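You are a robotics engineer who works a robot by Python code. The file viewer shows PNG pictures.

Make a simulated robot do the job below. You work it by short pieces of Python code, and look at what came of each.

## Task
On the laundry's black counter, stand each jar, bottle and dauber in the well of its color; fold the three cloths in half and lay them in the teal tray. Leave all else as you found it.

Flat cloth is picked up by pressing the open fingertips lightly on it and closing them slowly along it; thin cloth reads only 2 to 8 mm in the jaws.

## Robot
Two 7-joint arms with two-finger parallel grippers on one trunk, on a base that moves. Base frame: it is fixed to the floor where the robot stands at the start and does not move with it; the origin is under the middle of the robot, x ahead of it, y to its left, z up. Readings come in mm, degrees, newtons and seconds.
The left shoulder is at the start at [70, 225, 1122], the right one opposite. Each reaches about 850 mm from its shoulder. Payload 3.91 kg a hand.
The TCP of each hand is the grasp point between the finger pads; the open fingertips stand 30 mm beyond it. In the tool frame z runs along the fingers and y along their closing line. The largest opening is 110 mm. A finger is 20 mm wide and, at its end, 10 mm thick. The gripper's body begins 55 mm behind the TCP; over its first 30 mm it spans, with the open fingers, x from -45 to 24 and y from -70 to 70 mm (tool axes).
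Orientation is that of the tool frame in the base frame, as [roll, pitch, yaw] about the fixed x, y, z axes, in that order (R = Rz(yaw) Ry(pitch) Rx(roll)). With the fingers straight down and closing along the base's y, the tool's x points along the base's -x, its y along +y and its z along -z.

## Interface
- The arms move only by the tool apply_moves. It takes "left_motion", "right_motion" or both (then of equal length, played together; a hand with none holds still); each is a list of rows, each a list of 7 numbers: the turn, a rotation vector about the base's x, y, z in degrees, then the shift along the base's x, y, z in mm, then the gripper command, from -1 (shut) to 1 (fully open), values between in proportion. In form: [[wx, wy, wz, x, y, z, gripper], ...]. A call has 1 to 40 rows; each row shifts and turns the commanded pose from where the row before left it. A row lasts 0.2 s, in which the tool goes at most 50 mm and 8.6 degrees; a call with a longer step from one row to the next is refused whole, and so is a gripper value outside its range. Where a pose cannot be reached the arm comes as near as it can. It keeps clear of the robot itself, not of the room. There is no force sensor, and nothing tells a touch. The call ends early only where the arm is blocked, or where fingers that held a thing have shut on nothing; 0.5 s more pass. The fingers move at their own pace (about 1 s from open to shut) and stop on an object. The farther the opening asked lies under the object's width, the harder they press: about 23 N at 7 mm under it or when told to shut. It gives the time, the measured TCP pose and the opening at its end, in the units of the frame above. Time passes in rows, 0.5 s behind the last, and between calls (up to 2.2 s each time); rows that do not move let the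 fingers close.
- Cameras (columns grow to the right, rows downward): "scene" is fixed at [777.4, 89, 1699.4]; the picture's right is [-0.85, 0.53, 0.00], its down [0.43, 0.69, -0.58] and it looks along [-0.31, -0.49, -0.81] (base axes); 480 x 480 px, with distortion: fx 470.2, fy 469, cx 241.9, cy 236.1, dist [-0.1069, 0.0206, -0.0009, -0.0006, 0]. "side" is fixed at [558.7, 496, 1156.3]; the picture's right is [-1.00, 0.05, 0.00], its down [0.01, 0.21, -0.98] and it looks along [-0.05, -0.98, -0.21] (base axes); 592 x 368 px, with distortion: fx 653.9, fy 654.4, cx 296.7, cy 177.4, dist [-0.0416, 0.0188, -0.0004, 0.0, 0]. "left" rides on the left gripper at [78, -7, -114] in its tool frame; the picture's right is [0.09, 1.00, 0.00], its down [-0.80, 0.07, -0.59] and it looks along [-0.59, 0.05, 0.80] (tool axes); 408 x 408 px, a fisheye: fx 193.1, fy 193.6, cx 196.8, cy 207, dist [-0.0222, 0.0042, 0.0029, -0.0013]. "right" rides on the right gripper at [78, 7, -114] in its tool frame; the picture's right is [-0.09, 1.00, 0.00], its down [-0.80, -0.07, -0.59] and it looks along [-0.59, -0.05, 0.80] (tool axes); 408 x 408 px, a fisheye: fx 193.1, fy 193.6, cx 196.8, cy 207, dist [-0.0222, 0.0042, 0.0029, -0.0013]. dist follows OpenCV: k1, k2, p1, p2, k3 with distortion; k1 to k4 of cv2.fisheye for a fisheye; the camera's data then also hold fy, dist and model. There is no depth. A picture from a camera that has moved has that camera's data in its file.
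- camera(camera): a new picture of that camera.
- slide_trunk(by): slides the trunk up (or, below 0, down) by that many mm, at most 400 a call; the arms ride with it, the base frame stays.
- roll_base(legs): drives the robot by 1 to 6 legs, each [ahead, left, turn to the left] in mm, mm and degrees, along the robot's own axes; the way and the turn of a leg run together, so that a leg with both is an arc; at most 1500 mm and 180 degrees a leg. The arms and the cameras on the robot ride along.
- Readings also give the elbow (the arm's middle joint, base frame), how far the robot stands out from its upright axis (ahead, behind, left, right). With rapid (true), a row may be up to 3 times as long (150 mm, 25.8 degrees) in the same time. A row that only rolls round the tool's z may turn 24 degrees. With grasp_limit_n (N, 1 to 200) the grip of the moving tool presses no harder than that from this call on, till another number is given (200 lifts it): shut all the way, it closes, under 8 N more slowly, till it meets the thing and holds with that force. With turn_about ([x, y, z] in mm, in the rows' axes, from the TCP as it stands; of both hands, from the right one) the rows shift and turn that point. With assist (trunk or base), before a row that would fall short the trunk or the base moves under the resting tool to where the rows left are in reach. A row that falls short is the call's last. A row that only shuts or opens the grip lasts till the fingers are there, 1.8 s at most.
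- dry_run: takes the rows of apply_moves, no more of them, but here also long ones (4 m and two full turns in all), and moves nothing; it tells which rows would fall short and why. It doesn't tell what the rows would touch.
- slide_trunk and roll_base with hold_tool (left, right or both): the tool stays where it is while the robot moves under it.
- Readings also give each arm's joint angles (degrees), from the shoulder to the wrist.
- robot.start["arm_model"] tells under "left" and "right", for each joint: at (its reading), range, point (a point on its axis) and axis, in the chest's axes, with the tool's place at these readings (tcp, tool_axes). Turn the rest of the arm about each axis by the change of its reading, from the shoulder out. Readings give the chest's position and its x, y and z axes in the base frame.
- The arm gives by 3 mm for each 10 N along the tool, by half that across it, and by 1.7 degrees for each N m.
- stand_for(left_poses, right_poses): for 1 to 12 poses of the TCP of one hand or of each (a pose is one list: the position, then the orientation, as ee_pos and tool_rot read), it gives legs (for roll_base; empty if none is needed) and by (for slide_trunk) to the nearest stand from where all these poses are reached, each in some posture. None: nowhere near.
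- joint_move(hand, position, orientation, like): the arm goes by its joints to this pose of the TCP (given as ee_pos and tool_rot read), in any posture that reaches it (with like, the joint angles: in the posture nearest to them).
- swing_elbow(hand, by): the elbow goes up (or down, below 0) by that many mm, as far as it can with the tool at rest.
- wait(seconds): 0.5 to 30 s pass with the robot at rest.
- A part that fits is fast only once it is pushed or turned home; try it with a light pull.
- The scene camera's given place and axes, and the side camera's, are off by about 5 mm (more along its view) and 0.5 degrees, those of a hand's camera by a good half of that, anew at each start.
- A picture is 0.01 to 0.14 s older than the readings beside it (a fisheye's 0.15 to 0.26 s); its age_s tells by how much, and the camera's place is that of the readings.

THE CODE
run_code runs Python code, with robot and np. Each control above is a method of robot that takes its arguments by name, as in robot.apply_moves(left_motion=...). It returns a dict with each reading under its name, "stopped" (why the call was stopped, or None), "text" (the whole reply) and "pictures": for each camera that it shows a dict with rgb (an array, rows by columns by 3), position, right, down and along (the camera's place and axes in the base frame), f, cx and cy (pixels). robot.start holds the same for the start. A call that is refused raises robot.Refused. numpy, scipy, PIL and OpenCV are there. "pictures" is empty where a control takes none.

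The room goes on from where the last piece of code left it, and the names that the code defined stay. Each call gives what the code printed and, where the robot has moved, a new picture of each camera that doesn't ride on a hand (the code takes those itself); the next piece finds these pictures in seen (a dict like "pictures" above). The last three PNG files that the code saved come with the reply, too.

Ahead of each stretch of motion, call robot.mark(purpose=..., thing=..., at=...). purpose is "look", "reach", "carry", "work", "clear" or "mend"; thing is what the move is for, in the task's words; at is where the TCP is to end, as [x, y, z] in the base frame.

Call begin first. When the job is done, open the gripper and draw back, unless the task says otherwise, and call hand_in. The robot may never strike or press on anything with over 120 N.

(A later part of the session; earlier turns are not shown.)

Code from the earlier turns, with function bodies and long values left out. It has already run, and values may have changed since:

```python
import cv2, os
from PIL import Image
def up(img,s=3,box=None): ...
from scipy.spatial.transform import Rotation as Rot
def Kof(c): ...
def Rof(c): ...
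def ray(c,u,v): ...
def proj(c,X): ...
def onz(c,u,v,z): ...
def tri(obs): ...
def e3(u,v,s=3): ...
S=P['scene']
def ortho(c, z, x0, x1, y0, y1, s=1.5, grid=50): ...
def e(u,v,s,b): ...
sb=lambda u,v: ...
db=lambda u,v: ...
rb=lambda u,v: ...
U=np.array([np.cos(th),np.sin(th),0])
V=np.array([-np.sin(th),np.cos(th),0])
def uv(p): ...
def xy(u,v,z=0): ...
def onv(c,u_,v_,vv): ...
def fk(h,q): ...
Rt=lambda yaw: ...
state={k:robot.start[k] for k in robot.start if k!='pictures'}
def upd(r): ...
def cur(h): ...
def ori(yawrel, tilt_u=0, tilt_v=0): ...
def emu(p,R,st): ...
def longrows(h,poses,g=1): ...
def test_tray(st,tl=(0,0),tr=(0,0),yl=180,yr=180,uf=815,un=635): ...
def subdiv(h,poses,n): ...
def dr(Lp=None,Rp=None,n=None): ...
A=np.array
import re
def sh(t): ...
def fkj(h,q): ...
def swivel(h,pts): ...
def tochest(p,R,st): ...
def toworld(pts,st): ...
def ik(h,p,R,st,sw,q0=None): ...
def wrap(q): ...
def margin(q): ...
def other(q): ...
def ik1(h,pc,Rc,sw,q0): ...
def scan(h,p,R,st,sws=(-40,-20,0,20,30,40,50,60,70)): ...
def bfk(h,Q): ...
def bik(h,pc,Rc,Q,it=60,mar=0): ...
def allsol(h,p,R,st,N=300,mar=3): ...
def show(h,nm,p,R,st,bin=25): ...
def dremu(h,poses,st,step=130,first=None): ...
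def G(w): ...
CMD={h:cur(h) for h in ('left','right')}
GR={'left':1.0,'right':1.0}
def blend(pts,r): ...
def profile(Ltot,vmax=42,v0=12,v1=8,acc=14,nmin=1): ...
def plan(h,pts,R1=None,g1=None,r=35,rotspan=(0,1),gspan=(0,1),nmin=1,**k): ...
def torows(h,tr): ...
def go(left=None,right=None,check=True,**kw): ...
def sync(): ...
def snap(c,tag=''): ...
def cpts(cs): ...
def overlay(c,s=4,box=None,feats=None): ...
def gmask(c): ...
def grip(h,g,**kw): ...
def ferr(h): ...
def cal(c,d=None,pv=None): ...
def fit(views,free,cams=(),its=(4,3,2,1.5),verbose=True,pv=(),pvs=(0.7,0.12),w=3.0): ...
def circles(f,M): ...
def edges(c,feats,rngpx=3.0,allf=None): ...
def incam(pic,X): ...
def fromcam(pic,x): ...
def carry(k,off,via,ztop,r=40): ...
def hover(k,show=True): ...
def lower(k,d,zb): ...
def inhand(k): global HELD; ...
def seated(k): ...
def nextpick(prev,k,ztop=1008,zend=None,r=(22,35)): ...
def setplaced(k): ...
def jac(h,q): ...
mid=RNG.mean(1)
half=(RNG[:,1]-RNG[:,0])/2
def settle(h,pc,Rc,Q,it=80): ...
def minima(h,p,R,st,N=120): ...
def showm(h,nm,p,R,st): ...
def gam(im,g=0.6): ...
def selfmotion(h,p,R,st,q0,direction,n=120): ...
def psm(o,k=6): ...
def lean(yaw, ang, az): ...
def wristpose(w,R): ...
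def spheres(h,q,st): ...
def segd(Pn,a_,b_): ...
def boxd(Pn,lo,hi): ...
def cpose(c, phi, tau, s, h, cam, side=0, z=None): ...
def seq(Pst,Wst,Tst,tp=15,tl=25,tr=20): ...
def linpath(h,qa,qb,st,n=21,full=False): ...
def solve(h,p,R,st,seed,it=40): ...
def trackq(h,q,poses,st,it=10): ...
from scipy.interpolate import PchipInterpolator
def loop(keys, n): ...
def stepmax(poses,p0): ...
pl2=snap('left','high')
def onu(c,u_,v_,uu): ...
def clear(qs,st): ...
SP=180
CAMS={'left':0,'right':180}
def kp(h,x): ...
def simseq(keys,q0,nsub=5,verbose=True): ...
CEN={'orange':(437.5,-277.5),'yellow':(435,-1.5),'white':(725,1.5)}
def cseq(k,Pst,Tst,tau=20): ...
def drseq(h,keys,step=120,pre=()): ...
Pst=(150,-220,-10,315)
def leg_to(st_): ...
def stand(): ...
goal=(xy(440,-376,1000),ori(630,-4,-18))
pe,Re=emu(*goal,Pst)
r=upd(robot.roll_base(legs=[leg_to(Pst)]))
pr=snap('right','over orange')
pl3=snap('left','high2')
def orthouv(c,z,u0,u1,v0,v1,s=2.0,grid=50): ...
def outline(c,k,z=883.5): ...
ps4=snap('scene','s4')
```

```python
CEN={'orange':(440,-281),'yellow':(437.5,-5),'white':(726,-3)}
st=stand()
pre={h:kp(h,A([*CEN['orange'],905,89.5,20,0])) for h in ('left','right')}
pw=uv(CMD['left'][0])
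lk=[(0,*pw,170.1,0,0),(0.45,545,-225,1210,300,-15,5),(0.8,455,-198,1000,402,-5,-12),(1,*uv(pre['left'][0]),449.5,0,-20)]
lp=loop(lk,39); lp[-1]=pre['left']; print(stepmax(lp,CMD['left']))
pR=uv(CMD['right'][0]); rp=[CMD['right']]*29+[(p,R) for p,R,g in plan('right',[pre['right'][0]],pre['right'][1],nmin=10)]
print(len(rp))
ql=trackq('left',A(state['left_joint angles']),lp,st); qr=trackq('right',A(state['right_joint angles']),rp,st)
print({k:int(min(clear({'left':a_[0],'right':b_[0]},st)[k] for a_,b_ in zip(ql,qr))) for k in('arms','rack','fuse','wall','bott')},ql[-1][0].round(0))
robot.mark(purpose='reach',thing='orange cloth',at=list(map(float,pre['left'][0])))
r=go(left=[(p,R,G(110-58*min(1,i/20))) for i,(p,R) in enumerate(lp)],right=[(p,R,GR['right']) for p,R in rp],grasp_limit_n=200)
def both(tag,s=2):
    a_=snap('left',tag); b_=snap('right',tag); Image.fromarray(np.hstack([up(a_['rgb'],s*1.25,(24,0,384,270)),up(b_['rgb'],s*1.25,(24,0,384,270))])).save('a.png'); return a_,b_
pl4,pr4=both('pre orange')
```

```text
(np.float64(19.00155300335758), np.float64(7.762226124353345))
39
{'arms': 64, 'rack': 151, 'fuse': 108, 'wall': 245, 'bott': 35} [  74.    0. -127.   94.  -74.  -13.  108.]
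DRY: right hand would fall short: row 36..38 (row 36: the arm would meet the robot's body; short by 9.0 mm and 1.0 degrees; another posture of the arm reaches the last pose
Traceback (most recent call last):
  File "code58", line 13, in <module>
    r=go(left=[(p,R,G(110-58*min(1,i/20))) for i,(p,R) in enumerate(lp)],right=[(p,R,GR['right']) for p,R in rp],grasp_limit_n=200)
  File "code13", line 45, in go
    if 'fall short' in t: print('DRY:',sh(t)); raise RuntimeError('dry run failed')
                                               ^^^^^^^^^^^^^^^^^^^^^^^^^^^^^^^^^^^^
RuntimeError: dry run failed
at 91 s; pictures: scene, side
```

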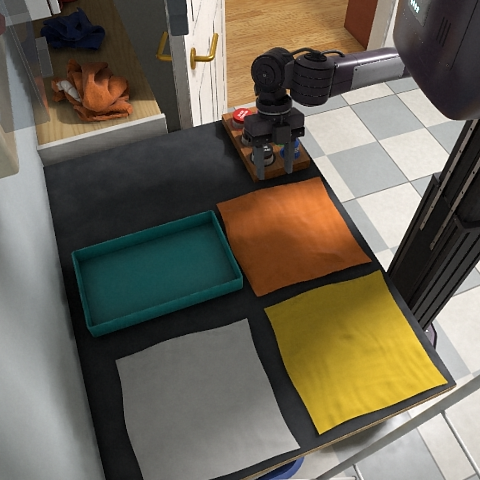

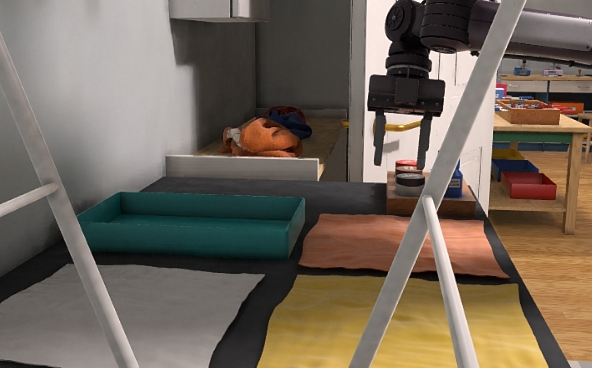

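```python
def dense(keys,step=25,rstep=7.0):
    out=[]; 
    for a_,b_ in zip(keys,keys[1:]):
        a_,b_=A(a_,float),A(b_,float)
        n=max(1,int(np.ceil(max(max(np.linalg.norm(kp(h,b_)[0]-kp(h,a_)[0]) for h in CAMS)/step,np.degrees((kp('left',b_)[1]*kp('left',a_)[1].inv()).magnitude())/rstep))))
        out+=[a_+(b_-a_)*i/n for i in range(1,n+1)]
    return out
for tau in (0,5,10,14):
    ks=[(440,-281,905,89.5,tau,0),(440,-281,883,89.5,tau,0),(445,-281,950,89.5,tau,6),(475,-285,1020,85,tau,15),(590,-310,1040,45,18,15),(725,-335,1020,0,20,10),(725,-232,892,0,20,15)]
    X=dense(ks,45,12); first=[(p,R) for p,R,g in plan('right',[kp('right',A(ks[0],float))[0]],kp('right',A(ks[0],float))[1],nmin=5)]
    rp=[CMD['right']]*8+first+[kp('right',x) for x in X]
    print(tau,len(first)+8,len(rp),sh(robot.dry_run(right_motion=longrows('right',rp))['text']))
    lk[-1]=(1,*uv(kp('left',A(ks[0],float))[0]),449.5,0,-tau); lk[-2]=(0.8,455,-194,1000,402,-5,-tau*.6)
    lq=loop(lk,14)+[kp('left',x) for x in X]
    print('   left',len(lq),sh(robot.dry_run(left_motion=longrows('left',lq))['text']))
```

```text
0 13 31 every row is in reach
   left 32 every row is in reach
5 13 31 right hand would fall short: row 25 (row 25: the arm would meet the robot's body; short by 3.0 mm and 1.0 degrees; another posture of the arm reaches the last pose
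   left 32 every row is in reach
10 13 31 right hand would fall short: row 14 (row 14: the arm would meet the robot's body; short by 7.0 mm and 0.0 degrees; another posture of the arm reaches the last pose
   left 32 every row is in reach
14 13 31 right hand would fall short: row 13..25 (row 13: the arm would meet the robot's body; short by 5.0 mm and 0.0 degrees; another posture of the arm reaches the last pose
   left 32 every row is in reach
at 91 s; pictures: scene, side
```

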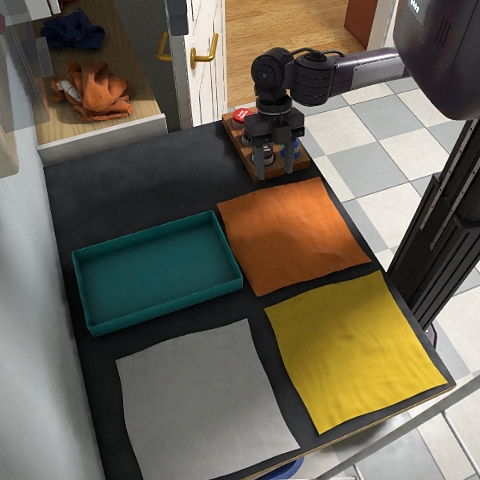

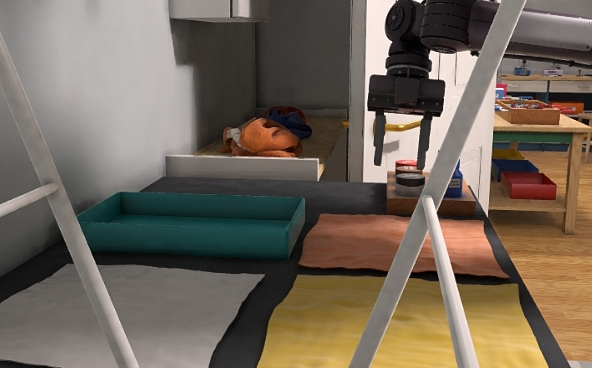

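```python
def kp(h,x):
    # x: u,v,z of the middle between the fingertips, phi, lean_u, lean_v [, spacing]
    f=np.radians(x[3]); d=np.cos(f)*U+np.sin(f)*V; R=ori(x[3]+CAMS[h],x[4],x[5]); s=x[6] if len(x)>6 else SP
    return xy(*x[:3])+d*s/2*(1 if h=='left' else -1)-R.apply([0,0,30.]),R
ks=[(440,-281,905,89.5,0,0),(440,-281,883,89.5,0,0),(445,-281,950,89.5,-6,0),(475,-285,1020,85,-16,2),(590,-310,1040,45,-20,5),(725,-335,1020,0,-20,8),(725,-232,892,0,-20,15)]
pre={h:kp(h,A(ks[0],float)) for h in CAMS}
lk=[(0,*pw,170.1,0,0),(0.45,545,-225,1210,300,-15,5),(0.8,455,-194,1000,402,-5,0),(1,*uv(pre['left'][0]),449.5,0,0)]
lp=loop(lk,39); lp[-1]=pre['left']; print(stepmax(lp,CMD['left']))
first=[(p,R) for p,R,g in plan('right',[pre['right'][0]],pre['right'][1],nmin=10)]
rp=[CMD['right']]*24+first+[first[-1]]*5
X=dense(ks,45,12)
print(sh(robot.dry_run(right_motion=longrows('right',[CMD['right']]*6+first+[kp('right',x) for x in X]))['text']))
ql=trackq('left',A(state['left_joint angles']),lp+[kp('left',x) for x in X],st); qr=trackq('right',A(state['right_joint angles']),rp+[kp('right',x) for x in X],st)
print({k:int(min(clear({'left':a_[0],'right':b_[0]},st)[k] for a_,b_ in zip(ql,qr))) for k in('arms','rack','fuse','wall','bott')},ql[38][0].round(0))
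robot.mark(purpose='reach',thing='orange cloth',at=list(map(float,pre['left'][0])))
r=go(left=[(p,R,G(110-58*min(1,i/20))) for i,(p,R) in enumerate(lp)],right=[(p,R,GR['right']) for p,R in rp],grasp_limit_n=200)
def both(tag,s=2):
    a_=snap('left',tag); b_=snap('right',tag); Image.fromarray(np.hstack([up(a_['rgb'],s*1.25,(24,0,384,270)),up(b_['rgb'],s*1.25,(24,0,384,270))])).save('a.png'); return a_,b_
pl4,pr4=both('pre orange')
```

```text
(np.float64(19.08289299646984), np.float64(7.770164993500769))
right hand would fall short: row 26..34 (row 26: the arm would meet the robot's body; short by 21.0 mm and 9.0 degrees; another posture of the arm reaches the last pose
{'arms': 68, 'rack': 86, 'fuse': 31, 'wall': 48, 'bott': 59} [  59.   30. -107.  108.  -66.  -35.   84.]
left uv [ 439.4 -187.5  935.7] err [-0.7  3.7  0.7] rot err 0.3 gap 52.0 q [74.1, 22.8, -124.6, 109.9, -55.3, -26.9, 92.4] elbow [ 539.   41. 1348.]
right uv [ 439.  -369.8  934.4] err [ 0.   1.2 -0.6] rot err 0.3 gap 52.1 q [-10.7, 11.4, -42.4, 105.9, 59.8, -91.2, -115.6] elbow [ 133. -495. 1142.]
t 99.5 stopped None chest z 1436.0
at 100 s; pictures: scene, side, a.png
```

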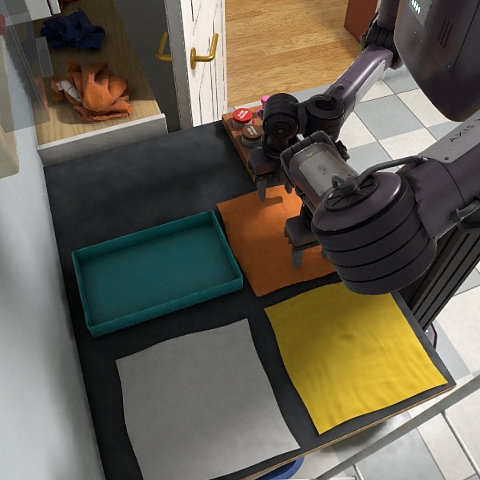

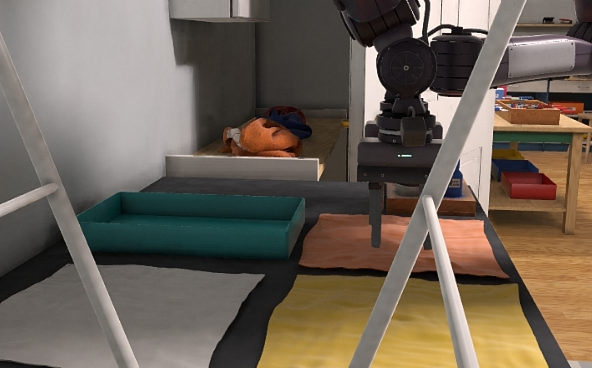

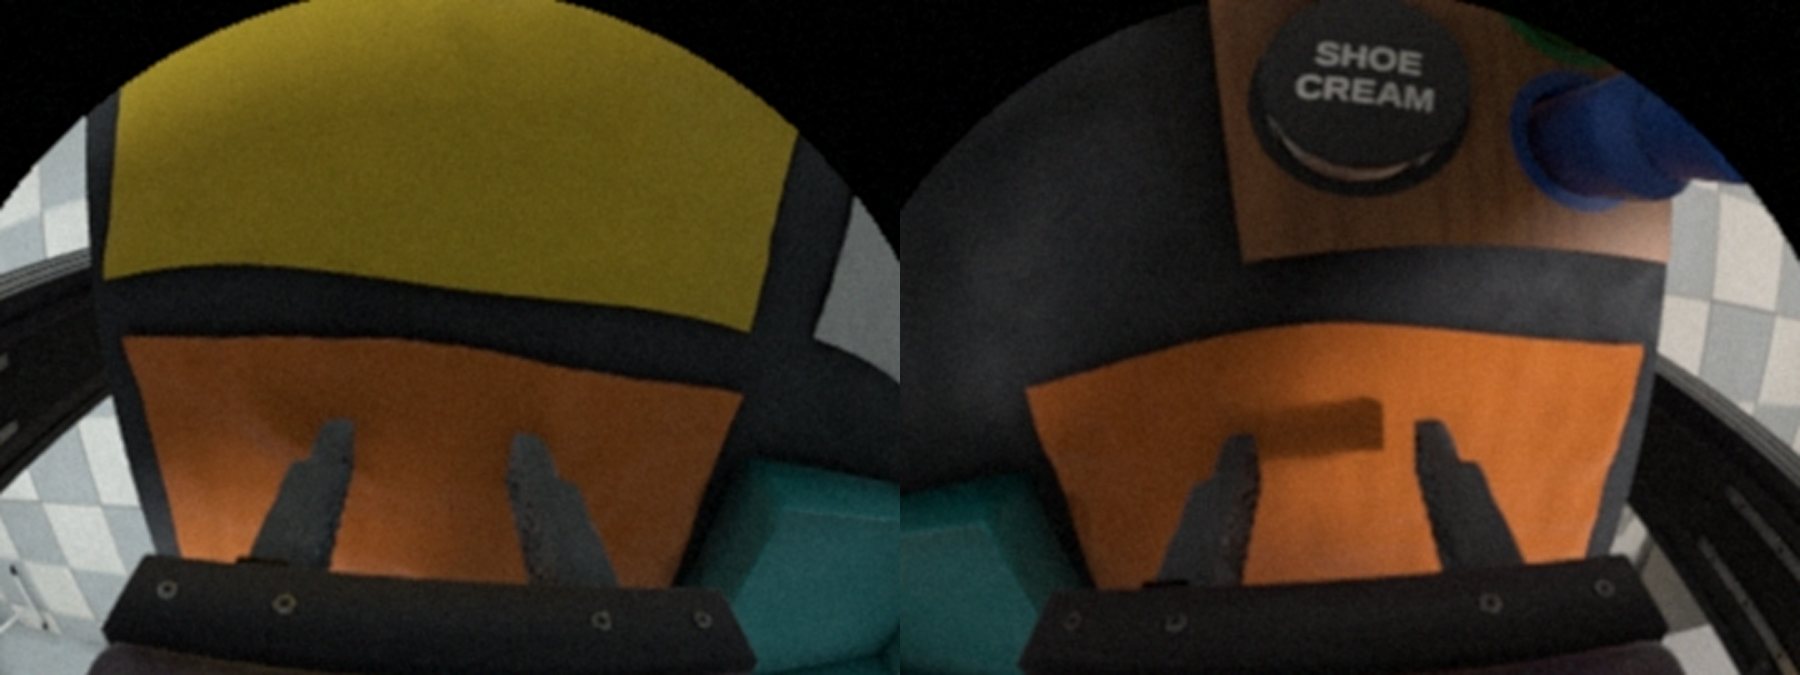

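```python
def carrykeys(l1,l2,l3,l4):
    return [(440,-281,905,89.5,0,0),(440,-281,883,89.5,0,0),(445,-281,950,89.5,*l1),(475,-285,1020,85,*l2),(590,-310,1040,45,*l3),(725,-335,1020,0,*l4),(725,-232,892,0,-20,15)]
for ls in [((-6,0),(-16,2),(-20,5),(-20,8)),((-6,3),(-15,8),(-20,12),(-20,12)),((-3,0),(-8,5),(-12,10),(-20,12)),((0,0),(-8,0),(-10,5),(-18,10)),((-8,5),(-20,12),(-22,15),(-20,15))]:
    X=dense(carrykeys(*ls),28,7.5); t=robot.dry_run(right_motion=longrows('right',[kp('right',x) for x in X]))['text']
    m=re.search(r'row (\d+)',t); print(ls,len(X),sh(t)[:140],X[int(m.group(1))-1].round(0) if m else '')
```

```text
((-6, 0), (-16, 2), (-20, 5), (-20, 8)) 27 right hand would fall short: row 25 (row 25: the arm would meet the other arm; short by 9.0 mm and 0.0 degrees; another posture of the arm r [ 725. -266.  935.    0.  -20.   13.]
((-6, 3), (-15, 8), (-20, 12), (-20, 12)) 27 right hand would fall short: row 12..27 (row 12: the arm would meet the robot's body; short by 9.0 mm and 6.0 degrees; another posture of th [ 557. -303. 1034.   56.  -19.   11.]
((-3, 0), (-8, 5), (-12, 10), (-20, 12)) 27 right hand would fall short: row 12..27 (row 12: the arm would meet the robot's body; short by 4.0 mm and 3.0 degrees; another posture of th [ 557. -303. 1034.   56.  -11.    9.]
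((0, 0), (-8, 0), (-10, 5), (-18, 10)) 27 right hand would fall short: row 13..27 (row 13: the arm would meet the robot's body; short by 3.0 mm and 2.0 degrees; another posture of th [ 574. -306. 1037.   51.  -10.    4.]
((-8, 5), (-20, 12), (-22, 15), (-20, 15)) 27 right hand would fall short: row 10..27 (row 10: the arm would meet the robot's body; short by 6.0 mm and 4.0 degrees; another posture of th [ 524. -296. 1029.   68.  -21.   13.]
at 100 s; pictures: scene, side
```

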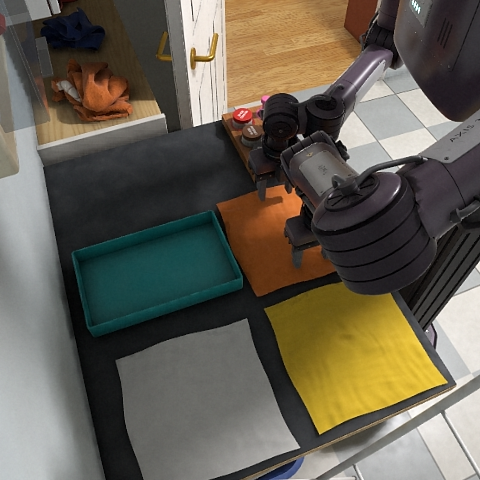

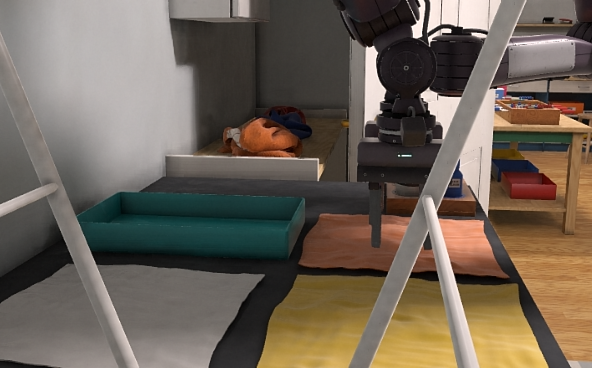

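```python
import time
def firstfail(h,poses):
    t=robot.dry_run(**{h+'_motion':longrows(h,poses)})['text']; m=re.search(r'\(row (\d+): ([^;]*);',t)
    return (int(m.group(1)),m.group(2)) if m else (None,'ok')
t0=time.time()
for lu in (-10,-20,-30):
    line=[]
    for lv in (-20,-12,-6,0,6,12):
        X=dense([(440,-281,905,89.5,0,0),(440,-281,883,89.5,0,0),(445,-281,950,89.5,lu*.3,lv*.2),(475,-285,1020,85,lu*.8,lv*.6),(590,-310,1035,45,lu,lv),(725,-335,1020,0,lu,lv),(725,-300,975,0,lu,lv)],28,7.5)
        i,w=firstfail('right',[kp('right',x) for x in X]); line.append('%s:%s'%(lv,'ok' if i is None else '%d phi%.0f %s'%(i,X[i-1][3],w[-10:])))
    print(lu,' | '.join(line))
print(time.time()-t0)
```

```text
-10 -20:21 phi0 bot's body | -12:19 phi13 bot's body | -6:17 phi26 bot's body | 0:15 phi39 bot's body | 6:13 phi51 bot's body | 12:12 phi56 bot's body
-20 -20:16 phi32 bot's body | -12:19 phi13 bot's body | -6:ok | 0:ok | 6:ok | 12:12 phi56 bot's body
-30 -20:ok | -12:ok | -6:ok | 0:ok | 6:ok | 12:24 phi0  other arm
3.130492925643921
at 100 s; pictures: scene, side
```

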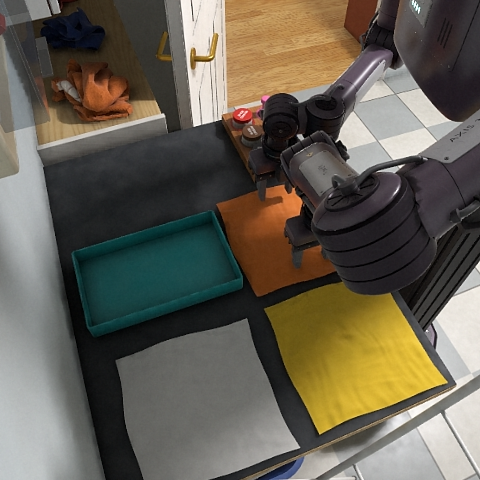

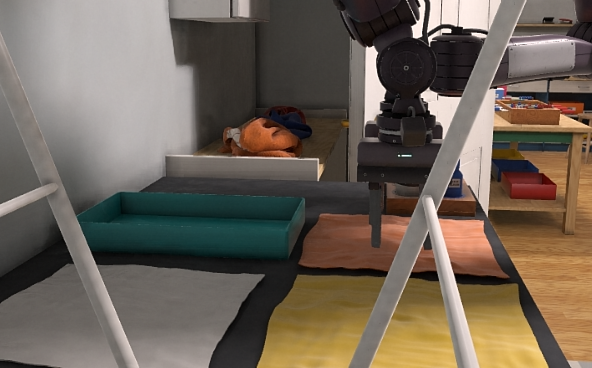

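```python
for h in CAMS: CMD[h]=(cur(h)[0],CMD[h][1])
def tip(h): p,R=CMD[h]; return p+R.apply([0,0,30.])
def down(zt,dxy={}):
    trs={}
    for h in CAMS:
        p,R=CMD[h]; d=np.r_[dxy.get(h,np.zeros(3))[:2],zt-tip(h)[2]]
        trs[h]=[(p+d*np.array([fx,fx,fz]),R,GR[h]) for fx,fz in ((.6,.45),(1,.8),(1,1))]
    return go(**trs)
robot.mark(purpose='reach',thing='orange cloth',at=list(map(float,xy(440,-190,913))))
r=down(882.8,{'left':xy(1,-2),'right':xy(0.5,-1)})
pl4,pr4=both('press orange')
```

```text
left uv [ 440.1 -189.6  912.8] err [-0.3 -0.   0. ] rot err 0.4 gap 52.0 q [71.3, 21.6, -125.5, 105.7, -52.5, -27.3, 89.4] elbow [ 535.   36. 1334.]
right uv [ 439.7 -370.9  912.9] err [ 0.1 -0.1  0.1] rot err 0.2 gap 52.1 q [-13.9, 6.2, -37.2, 102.3, 57.0, -85.5, -118.8] elbow [ 121. -467. 1142.]
t 100.5 stopped None chest z 1436.0
at 101 s; pictures: scene, side, a.png
```

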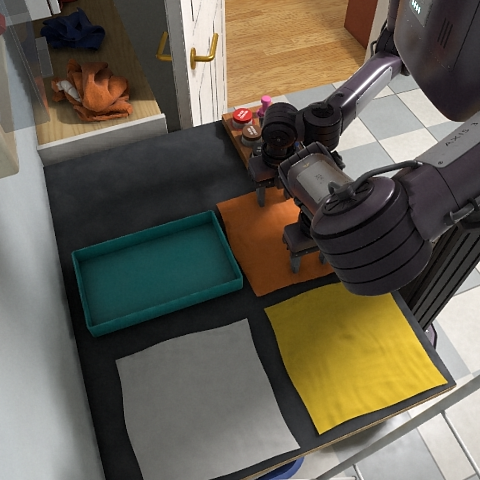

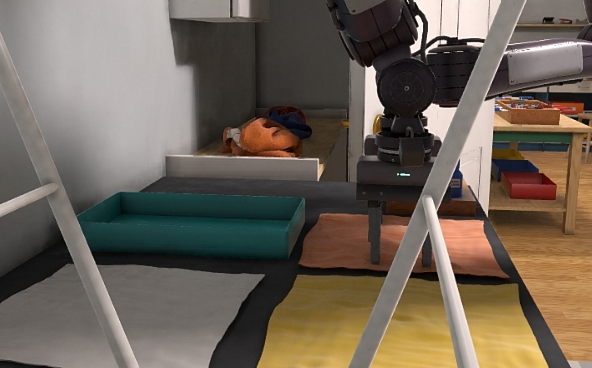

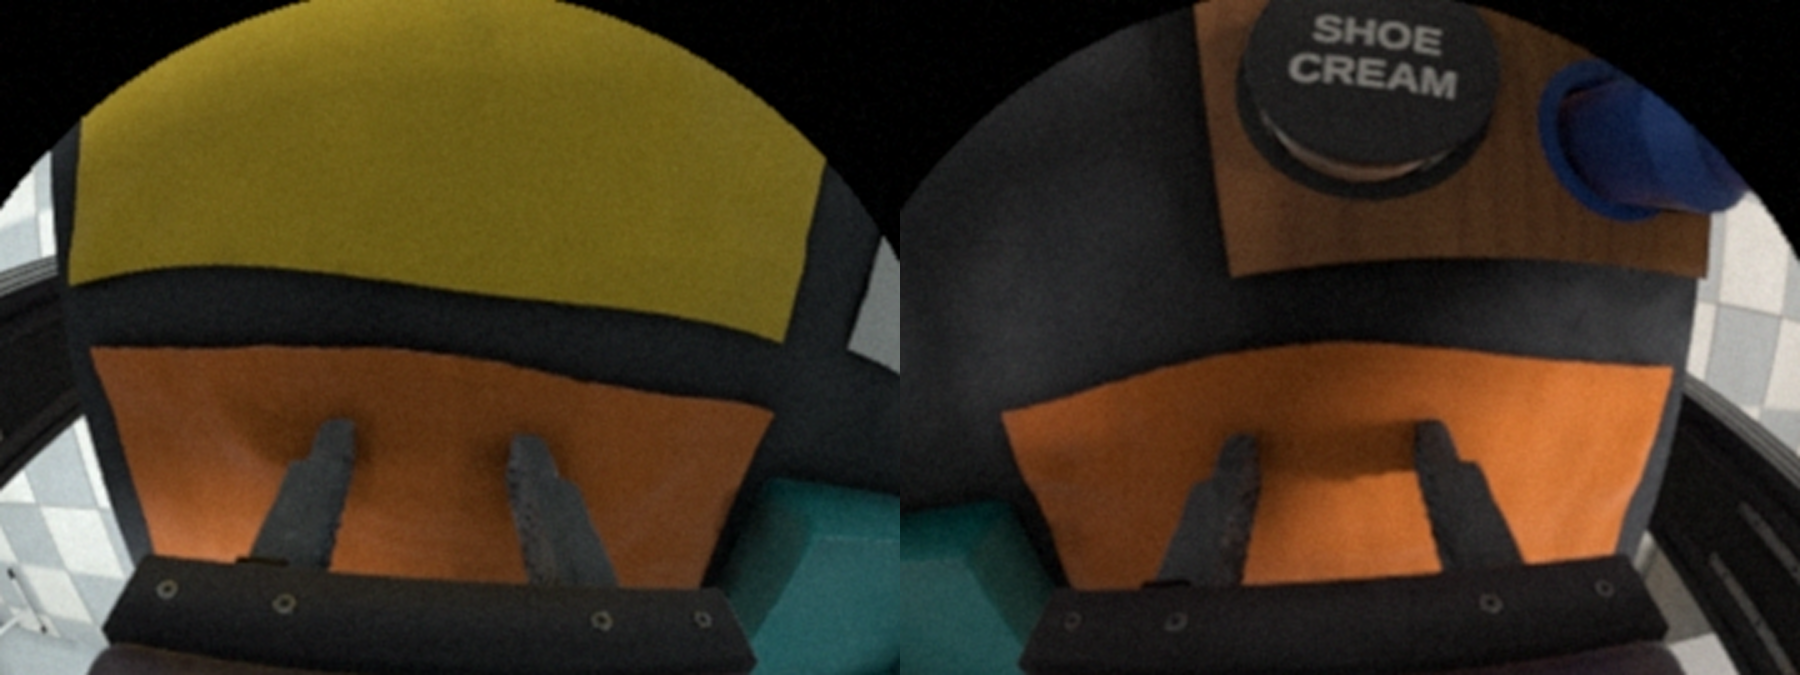

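```python
r=go(**{h:[(CMD[h][0]-[0,0,2.5],CMD[h][1],GR[h])] for h in CAMS})
```

```text
left uv [ 439.8 -190.   911.5] err [-0.6 -0.3  1.2] rot err 0.3 gap 52.0 q [71.1, 21.5, -125.6, 105.4, -52.3, -27.5, 89.3] elbow [ 535.   35. 1333.]
right uv [ 439.8 -370.8  911.5] err [ 0.3 -0.   1.2] rot err 0.2 gap 52.1 q [-14.1, 5.8, -36.8, 102.0, 56.6, -85.0, -118.9] elbow [ 121. -464. 1142.]
t 101.1 stopped None chest z 1436.1
at 101 s; pictures: scene, side
```

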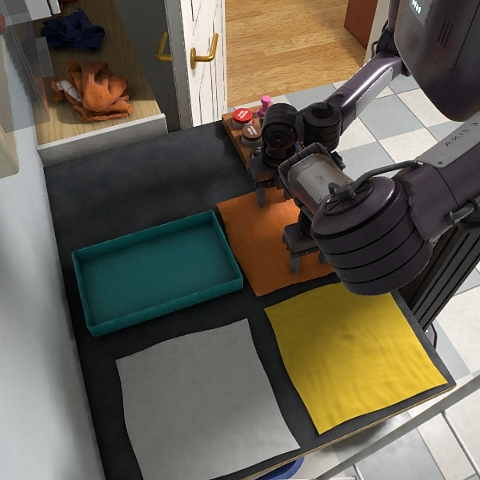

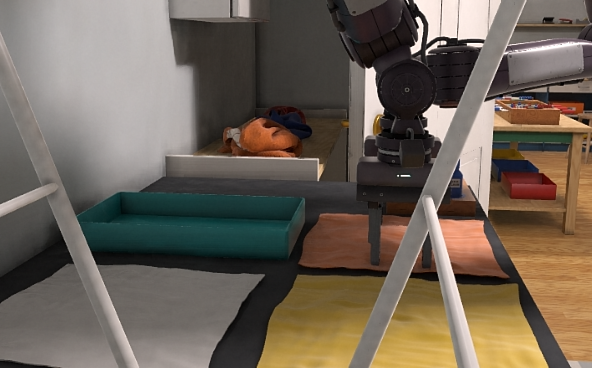

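```python
def pinch(ws=(46,40,34,28,22,16,10,0)):
    return go(**{h:[(CMD[h][0],CMD[h][1],G(w)) for w in ws] for h in CAMS},check=False)
robot.mark(purpose='work',thing='orange cloth',at=list(map(float,CMD['left'][0])))
r=pinch()
pl4,pr4=both('pinch orange')
```

```text
left uv [ 440.6 -190.2  911.4] err [ 0.1 -0.7  1.1] rot err 0.2 gap 2.3 q [71.1, 21.6, -125.5, 105.4, -52.2, -27.7, 89.0] elbow [ 535.   36. 1333.]
right uv [ 439.9 -370.8  911.6] err [ 0.4 -0.   1.3] rot err 0.3 gap 2.3 q [-14.0, 5.7, -36.5, 102.0, 56.3, -85.5, -118.9] elbow [ 121. -464. 1141.]
t 109.4 stopped None chest z 1436.0
at 109 s; pictures: scene, side, a.png
```

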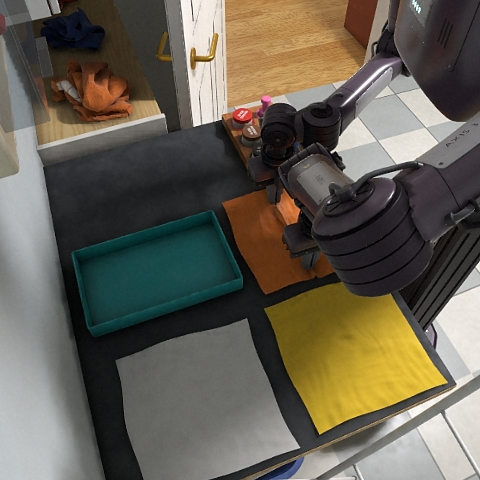

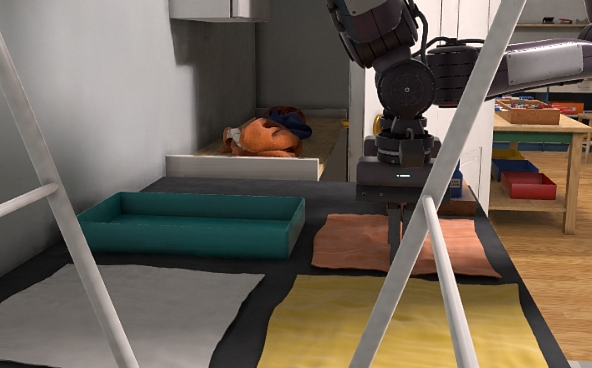

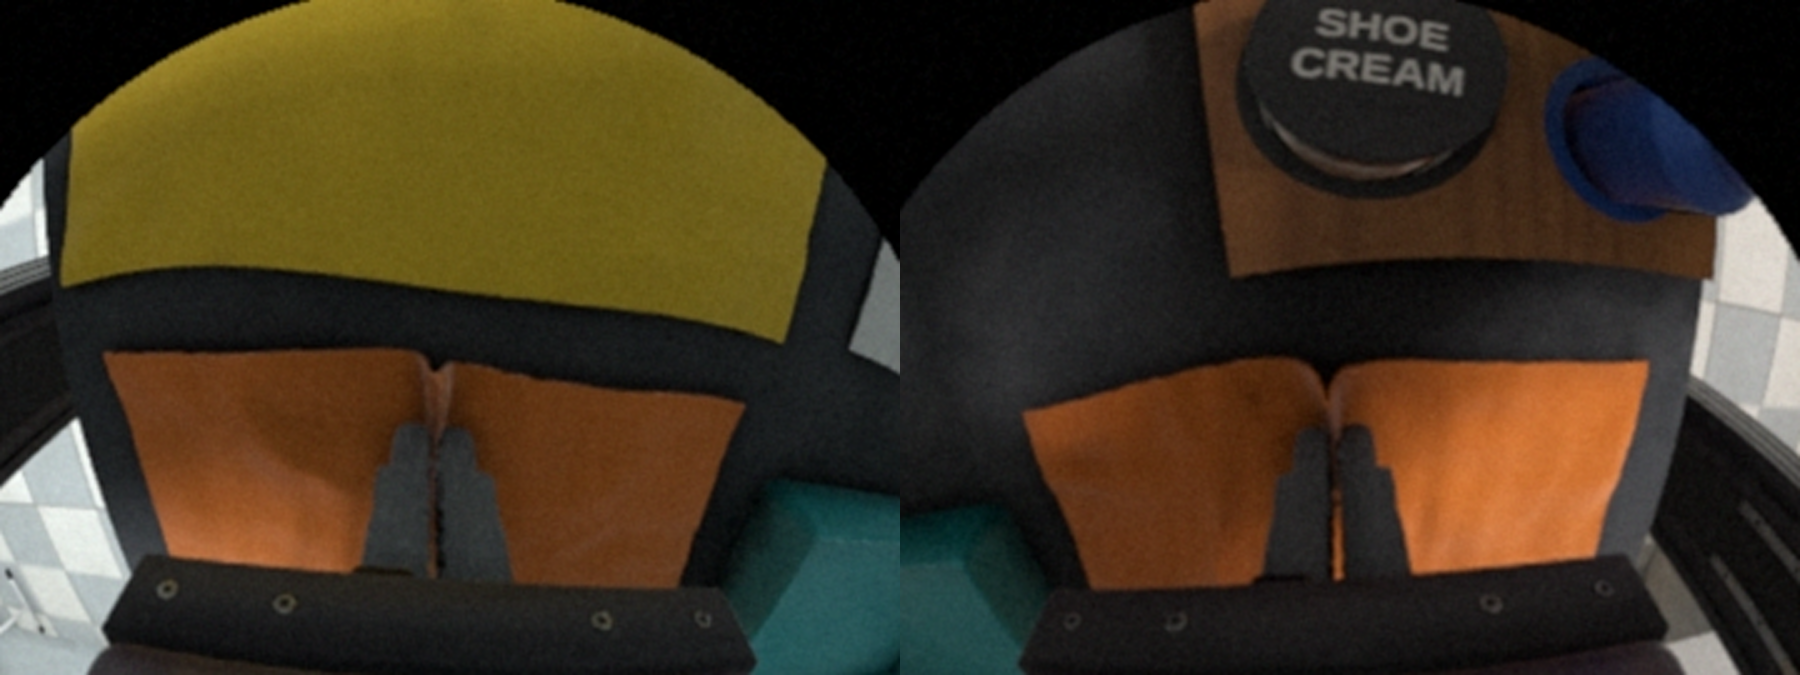

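```python
Image.fromarray(np.hstack([orthouv(pl4,883,300,580,-300,-130,3),orthouv(pr4,883,300,580,-430,-260,3)])).save('b.png')
def keynow():
    a_,b_=uv(tip('left')),uv(tip('right')); d=a_-b_; return [*((a_+b_)/2),np.degrees(np.arctan2(d[1],d[0])),np.hypot(*d[:2])]
k0=keynow(); print(np.round(k0,1))
def smooth(keys,step=26,rstep=7.5,ease=(0.45,0.45)):
    K=A(keys,float); 
    def cost(a_,b_): return max(max(np.linalg.norm(kp(h,b_)[0]-kp(h,a_)[0]) for h in CAMS)/step,np.degrees((kp('left',b_)[1]*kp('left',a_)[1].inv()).magnitude())/rstep,1e-3)
    t=np.r_[0,np.cumsum([cost(a_,b_) for a_,b_ in zip(K,K[1:])])]; f=PchipInterpolator(t,K)
    F=f(np.linspace(0,t[-1],200)); c=np.r_[0,np.cumsum([cost(a_,b_) for a_,b_ in zip(F,F[1:])])]
    fr=profile(c[-1],vmax=1,v0=ease[0],v1=ease[1],acc=0.3)
    return [A([np.interp(a_*c[-1],c,F[:,j]) for j in range(F.shape[1])]) for a_ in fr]
def two(X,g=None,check=True,**kw):
    trs={h:[(*kp(h,x),GR[h] if g is None else (g[i] if hasattr(g,'__len__') else g)) for i,x in enumerate(X)] for h in CAMS}
    if check:
        for h in CAMS:
            t=robot.dry_run(**{h+'_motion':torows(h,trs[h])})['text']
            if 'fall short' in t:
                print('DRY',sh(t))
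                if 'other arm' not in t: raise RuntimeError('dry run')
    return go(**trs,check=False,**kw)
s0=k0[4]
ksA=[(*k0[:4],0,0,s0),(k0[0]+2,k0[1],945,k0[3],-6,0,s0-1),(470,-284,1025,86,-22,0,s0-2)]
ksB=[ksA[-1],(590,-310,1042,45,-28,0,s0-2),(725,-332,1030,0,-27,2,s0-2)]
XA=smooth(ksA,step=22); XB=smooth(ksB)
for h in CAMS: print(h,firstfail(h,[kp(h,x) for x in XA+XB]),len(XA),len(XB))
ql=trackq('left',A(state['left_joint angles']),[kp('left',x) for x in XA+XB],st,3); qr=trackq('right',A(state['right_joint angles']),[kp('right',x) for x in XA+XB],st,3)
print({k:int(min(clear({'left':a_[0],'right':b_[0]},st)[k] for a_,b_ in zip(ql,qr))) for k in('arms','rack','fuse','wall','bott')})
robot.mark(purpose='work',thing='orange cloth',at=list(map(float,kp('left',XA[-1])[0])))
r=two(XA)
pl4,pr4=both('lift orange')
```

```text
[ 439.9 -280.2  880.3   89.7  181.3]
left (None, 'ok') 9 16
right (None, 'ok') 9 16
{'arms': 65, 'rack': 122, 'fuse': 70, 'wall': 70, 'bott': 63}
left uv [ 464.7 -195.  1053.1] err [-0.3 -0.4  0.3] rot err 0.2 gap 2.3 q [92.6, 10.1, -124.9, 129.0, -74.9, -36.6, 125.8] elbow [ 557.  -28. 1439.]
right uv [ 452.6 -374.6 1052.9] err [-0.1 -1.2  0.1] rot err 0.2 gap 2.3 q [2.4, 35.0, -66.0, 131.2, 67.9, -86.3, -92.7] elbow [ 172. -614. 1181.]
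t 111.8 stopped None chest z 1436.3
at 112 s; pictures: scene, side, b.png, a.png
```

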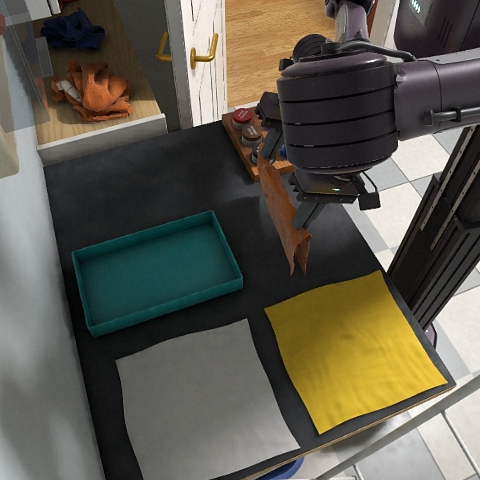

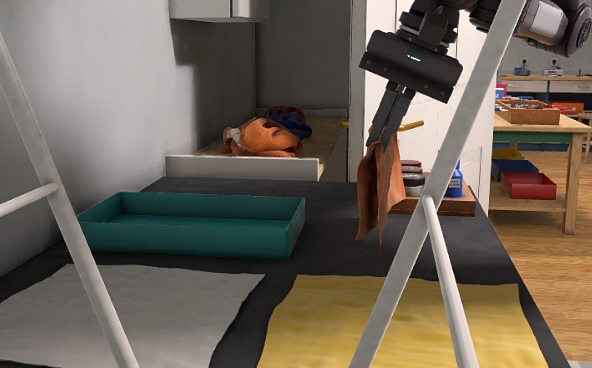

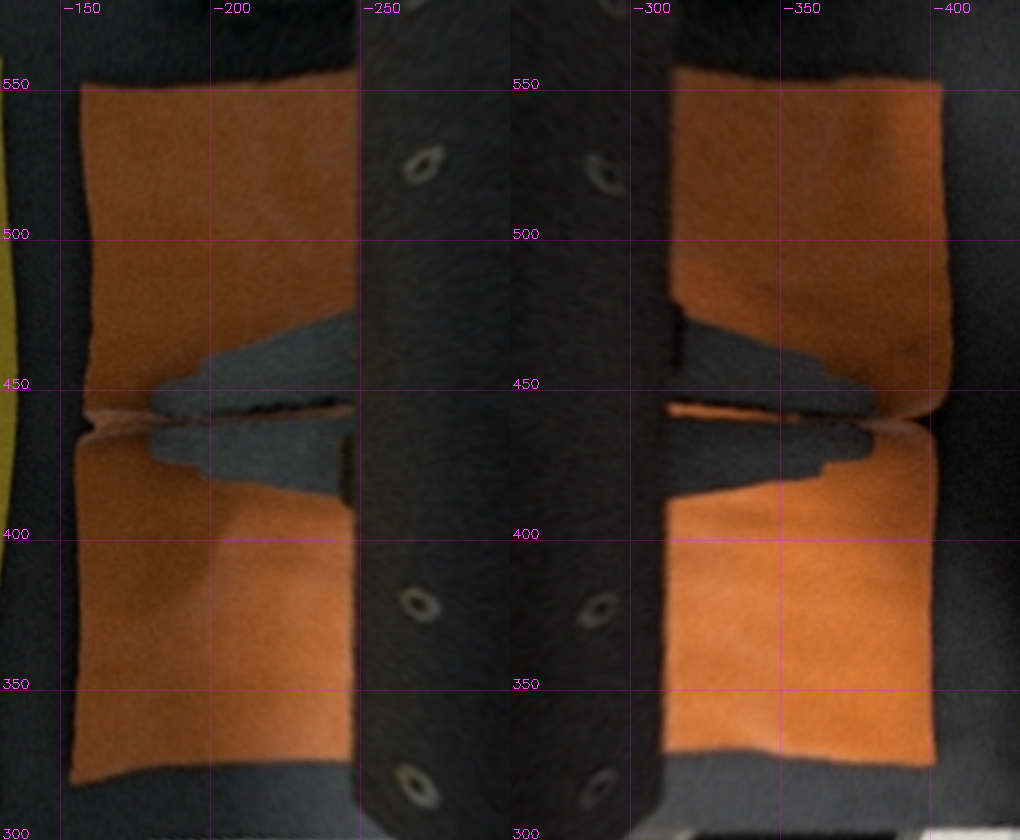

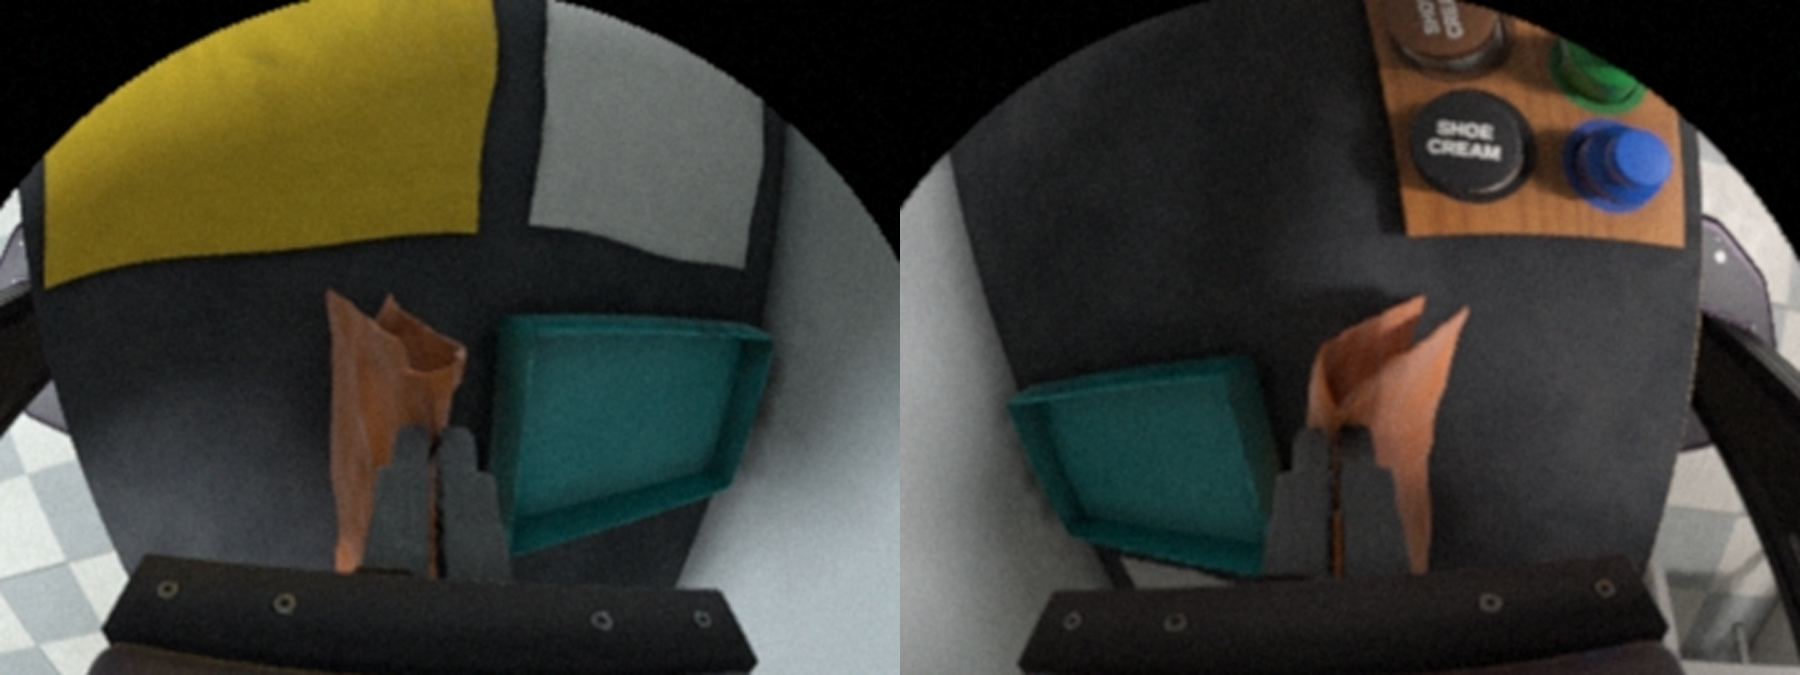

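```python
ksB=[XA[-1],(520,-295,1046,68,-27,0,s0-2),(610,-318,1048,38,-28,0,s0-2),(727,-342,1042,0.5,-27,2,s0-2)]
XB=smooth(ksB)
ksC=[XB[-1],(727,-342,1000,0.5,-26,4,s0-2),(727,-290,945,0.5,-22,8,s0-2),(727,-226,895,0.5,-20,12,s0-2)]
XC=smooth(ksC,step=16)
for h in CAMS: print(h,firstfail(h,[kp(h,x) for x in XB+XC]),len(XB),len(XC))
ql=trackq('left',A(state['left_joint angles']),[kp('left',x) for x in XB+XC],st,2); qr=trackq('right',A(state['right_joint angles']),[kp('right',x) for x in XB+XC],st,2)
print({k:int(min(clear({'left':a_[0],'right':b_[0]},st)[k] for a_,b_ in zip(ql,qr))) for k in('arms','rack','fuse','wall','bott')})
robot.mark(purpose='carry',thing='orange cloth',at=list(map(float,kp('left',XC[-1])[0])))
r=two(XB)
pl4,pr4=both('tray hi orange')
```

```text
left (None, 'ok') 16 15
right (30, 'the arm would meet the other arm') 16 15
{'arms': 58, 'rack': 150, 'fuse': 70, 'wall': 46, 'bott': 119}
left uv [ 803.  -340.9 1068.8] err [-0.2 -0.7  0.1] rot err 0.1 gap 2.3 q [90.1, -5.6, -123.6, 51.1, -52.3, -4.9, -16.6] elbow [ 542. -109. 1425.]
right uv [ 624.2 -342.  1068. ] err [ 0.4 -0.3 -0.7] rot err 0.3 gap 2.3 q [13.9, 4.0, -48.4, 101.8, 70.1, -84.3, -31.7] elbow [ 263. -478. 1147.]
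t 117.8 stopped None chest z 1435.5
at 118 s; pictures: scene, side, a.png
```

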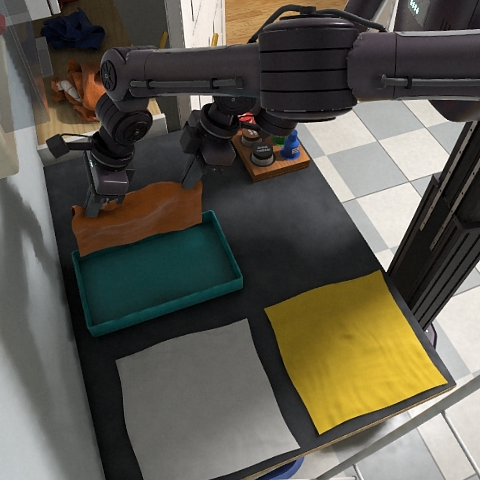

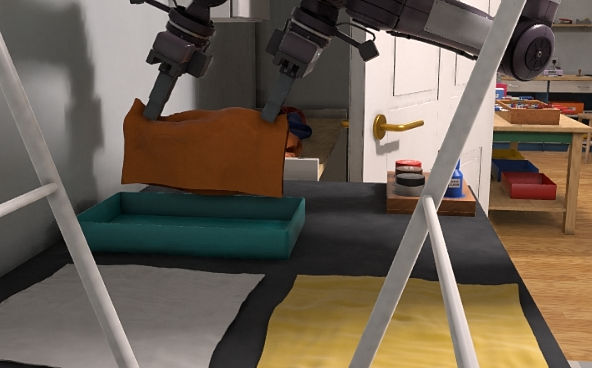

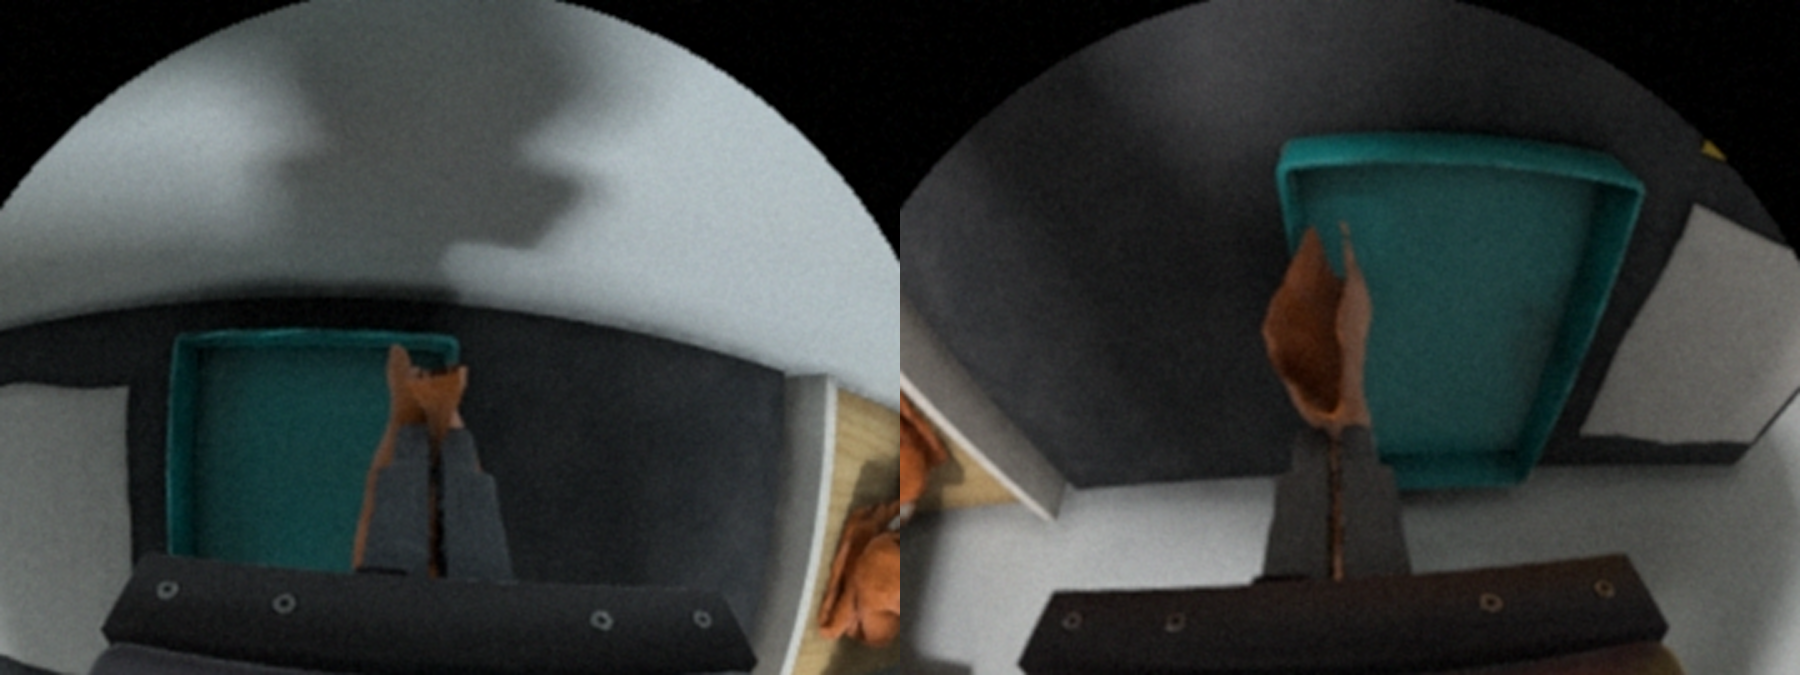

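```python
def lazy(h,q,poses,st,k=0.0):
    out=[]; q=A(q,float)
    for p,R in poses:
        pc,Rc=tochest(p,R,st)
        for it in range(4):
            a_,b_,pts,axs=fkj(h,q); J=np.concatenate([np.cross(axs,a_-pts),axs*250],1).T
            e_=np.r_[pc-a_,Rot.from_matrix(Rc@b_.T).as_rotvec()*250]
            q=q+np.degrees(J.T@np.linalg.solve(J@J.T+30*np.eye(6),e_))
            if it==0 and k:
                n=np.linalg.svd(J)[2][-1]; x=(q-mid)/half; q=q-k*n*(n@(x**3/half))*100
        out.append((q.copy(),np.linalg.norm(e_)))
    return out
st=stand()
for k in (0,2,5,10,20):
    print(k,lazy('left',[92.6,10.1,-124.9,129.0,-74.9,-36.6,125.8],[kp('left',x) for x in XB],st,k)[-1][0].round(0),lazy('right',[2.4,35.0,-66.0,131.2,67.9,-86.3,-92.7],[kp('right',x) for x in XB],st,k)[-1][0].round(0),
      lazy('left',[156.9,-6.3,-140.8,85.1,-30.8,70.5,-170.8],lp,st,k)[-1][0].round(0))
qn={h:A(state[h+'_joint angles']) for h in CAMS}; print(clear(qn,st))
for nm,d in (('down',xy(0,0,-10)),('back',xy(-10,0,0)),('right',xy(0,-10,0))):
    ps_=[(CMD['left'][0]+d*i,CMD['left'][1]) for i in range(1,16)]; i,w=firstfail('left',ps_)
    print(nm,i,w, i and round(clear({'left':lazy('left',qn['left'],ps_[:i],st)[-1][0],'right':qn['right']},st)['arms']))
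for k in (0,5):
    ql=lazy('left',qn['left'],[kp('left',x) for x in XC],st,k); qr=lazy('right',qn['right'],[kp('right',x) for x in XC],st,k)
    print(k,[int(clear({'left':a_[0],'right':b_[0]},st)['arms']) for a_,b_ in zip(ql,qr)],ql[-1][0].round(0),qr[-1][0].round(0))
pd=snap('side','hi'); ps=snap('scene','hi')
print([uv(tri([(cal(pd),*a_),(cal(ps),*b_)])[0]) for a_,b_ in (((122,183),(79,251)),((283,195),(203,227)))])
```

```text
0 [  96.  -11. -140.   54.  -43.    6.   -3.] [ 12.  -3. -44.  99.  84. -80. -51.] [  79.   19. -131.  110.  -50.  -24.   96.]
2 [  95.   -9. -137.   54.  -46.    4.   -6.] [ 14.   2. -48. 100.  75. -83. -38.] [  74.   22. -125.  110.  -55.  -27.   93.]
5 [  93.   -8. -132.   53.  -48.    1.  -10.] [ 13.   5. -48. 103.  64. -84. -26.] [  70.   25. -121.  109.  -58.  -29.   91.]
10 [  90.   -6. -125.   51.  -52.   -4.  -16.] [ 12.   7. -48. 104.  53. -85. -15.] [  67.   27. -117.  109.  -60.  -31.   89.]
20 [  86.   -3. -115.   50.  -56.  -12.  -24.] [ 11.   9. -46. 106.  43. -85.  -6.] [  65.   28. -114.  109.  -62.  -32.   87.]
{'arms': np.float64(65.73131627891541), 'rack': np.float64(159.00958909286564), 'wall': np.float64(68.43246222371863), 'fuse': np.float64(55.496357876402755), 'door': np.float64(303.6033642770207), 'chest': np.float64(49.434001029853434), 'bott': np.float64(131.08500188004837)}
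down None ok None
back 10 the arm would meet the other arm -20
right 10 the arm would meet the robot's body -14
0 [66, 66, 67, 68, 69, 71, 72, 72, 73, 73, 73, 73, 72, 72, 72] [  75.   11. -129.   49.  -27.    2.  -28.] [ 14. -22. -48.  54.  58. -60. -15.]
5 [66, 66, 67, 68, 69, 71, 72, 73, 74, 75, 76, 75, 75, 75, 74] [  70.   14. -116.   48.  -33.   -3.  -39.] [ 17. -16. -57.  57.  49. -68.  -0.]
[array([ 865.1, -341.8,  938.8]), array([ 613.8, -320.5,  931.7])]
at 118 s; pictures: scene, side
```

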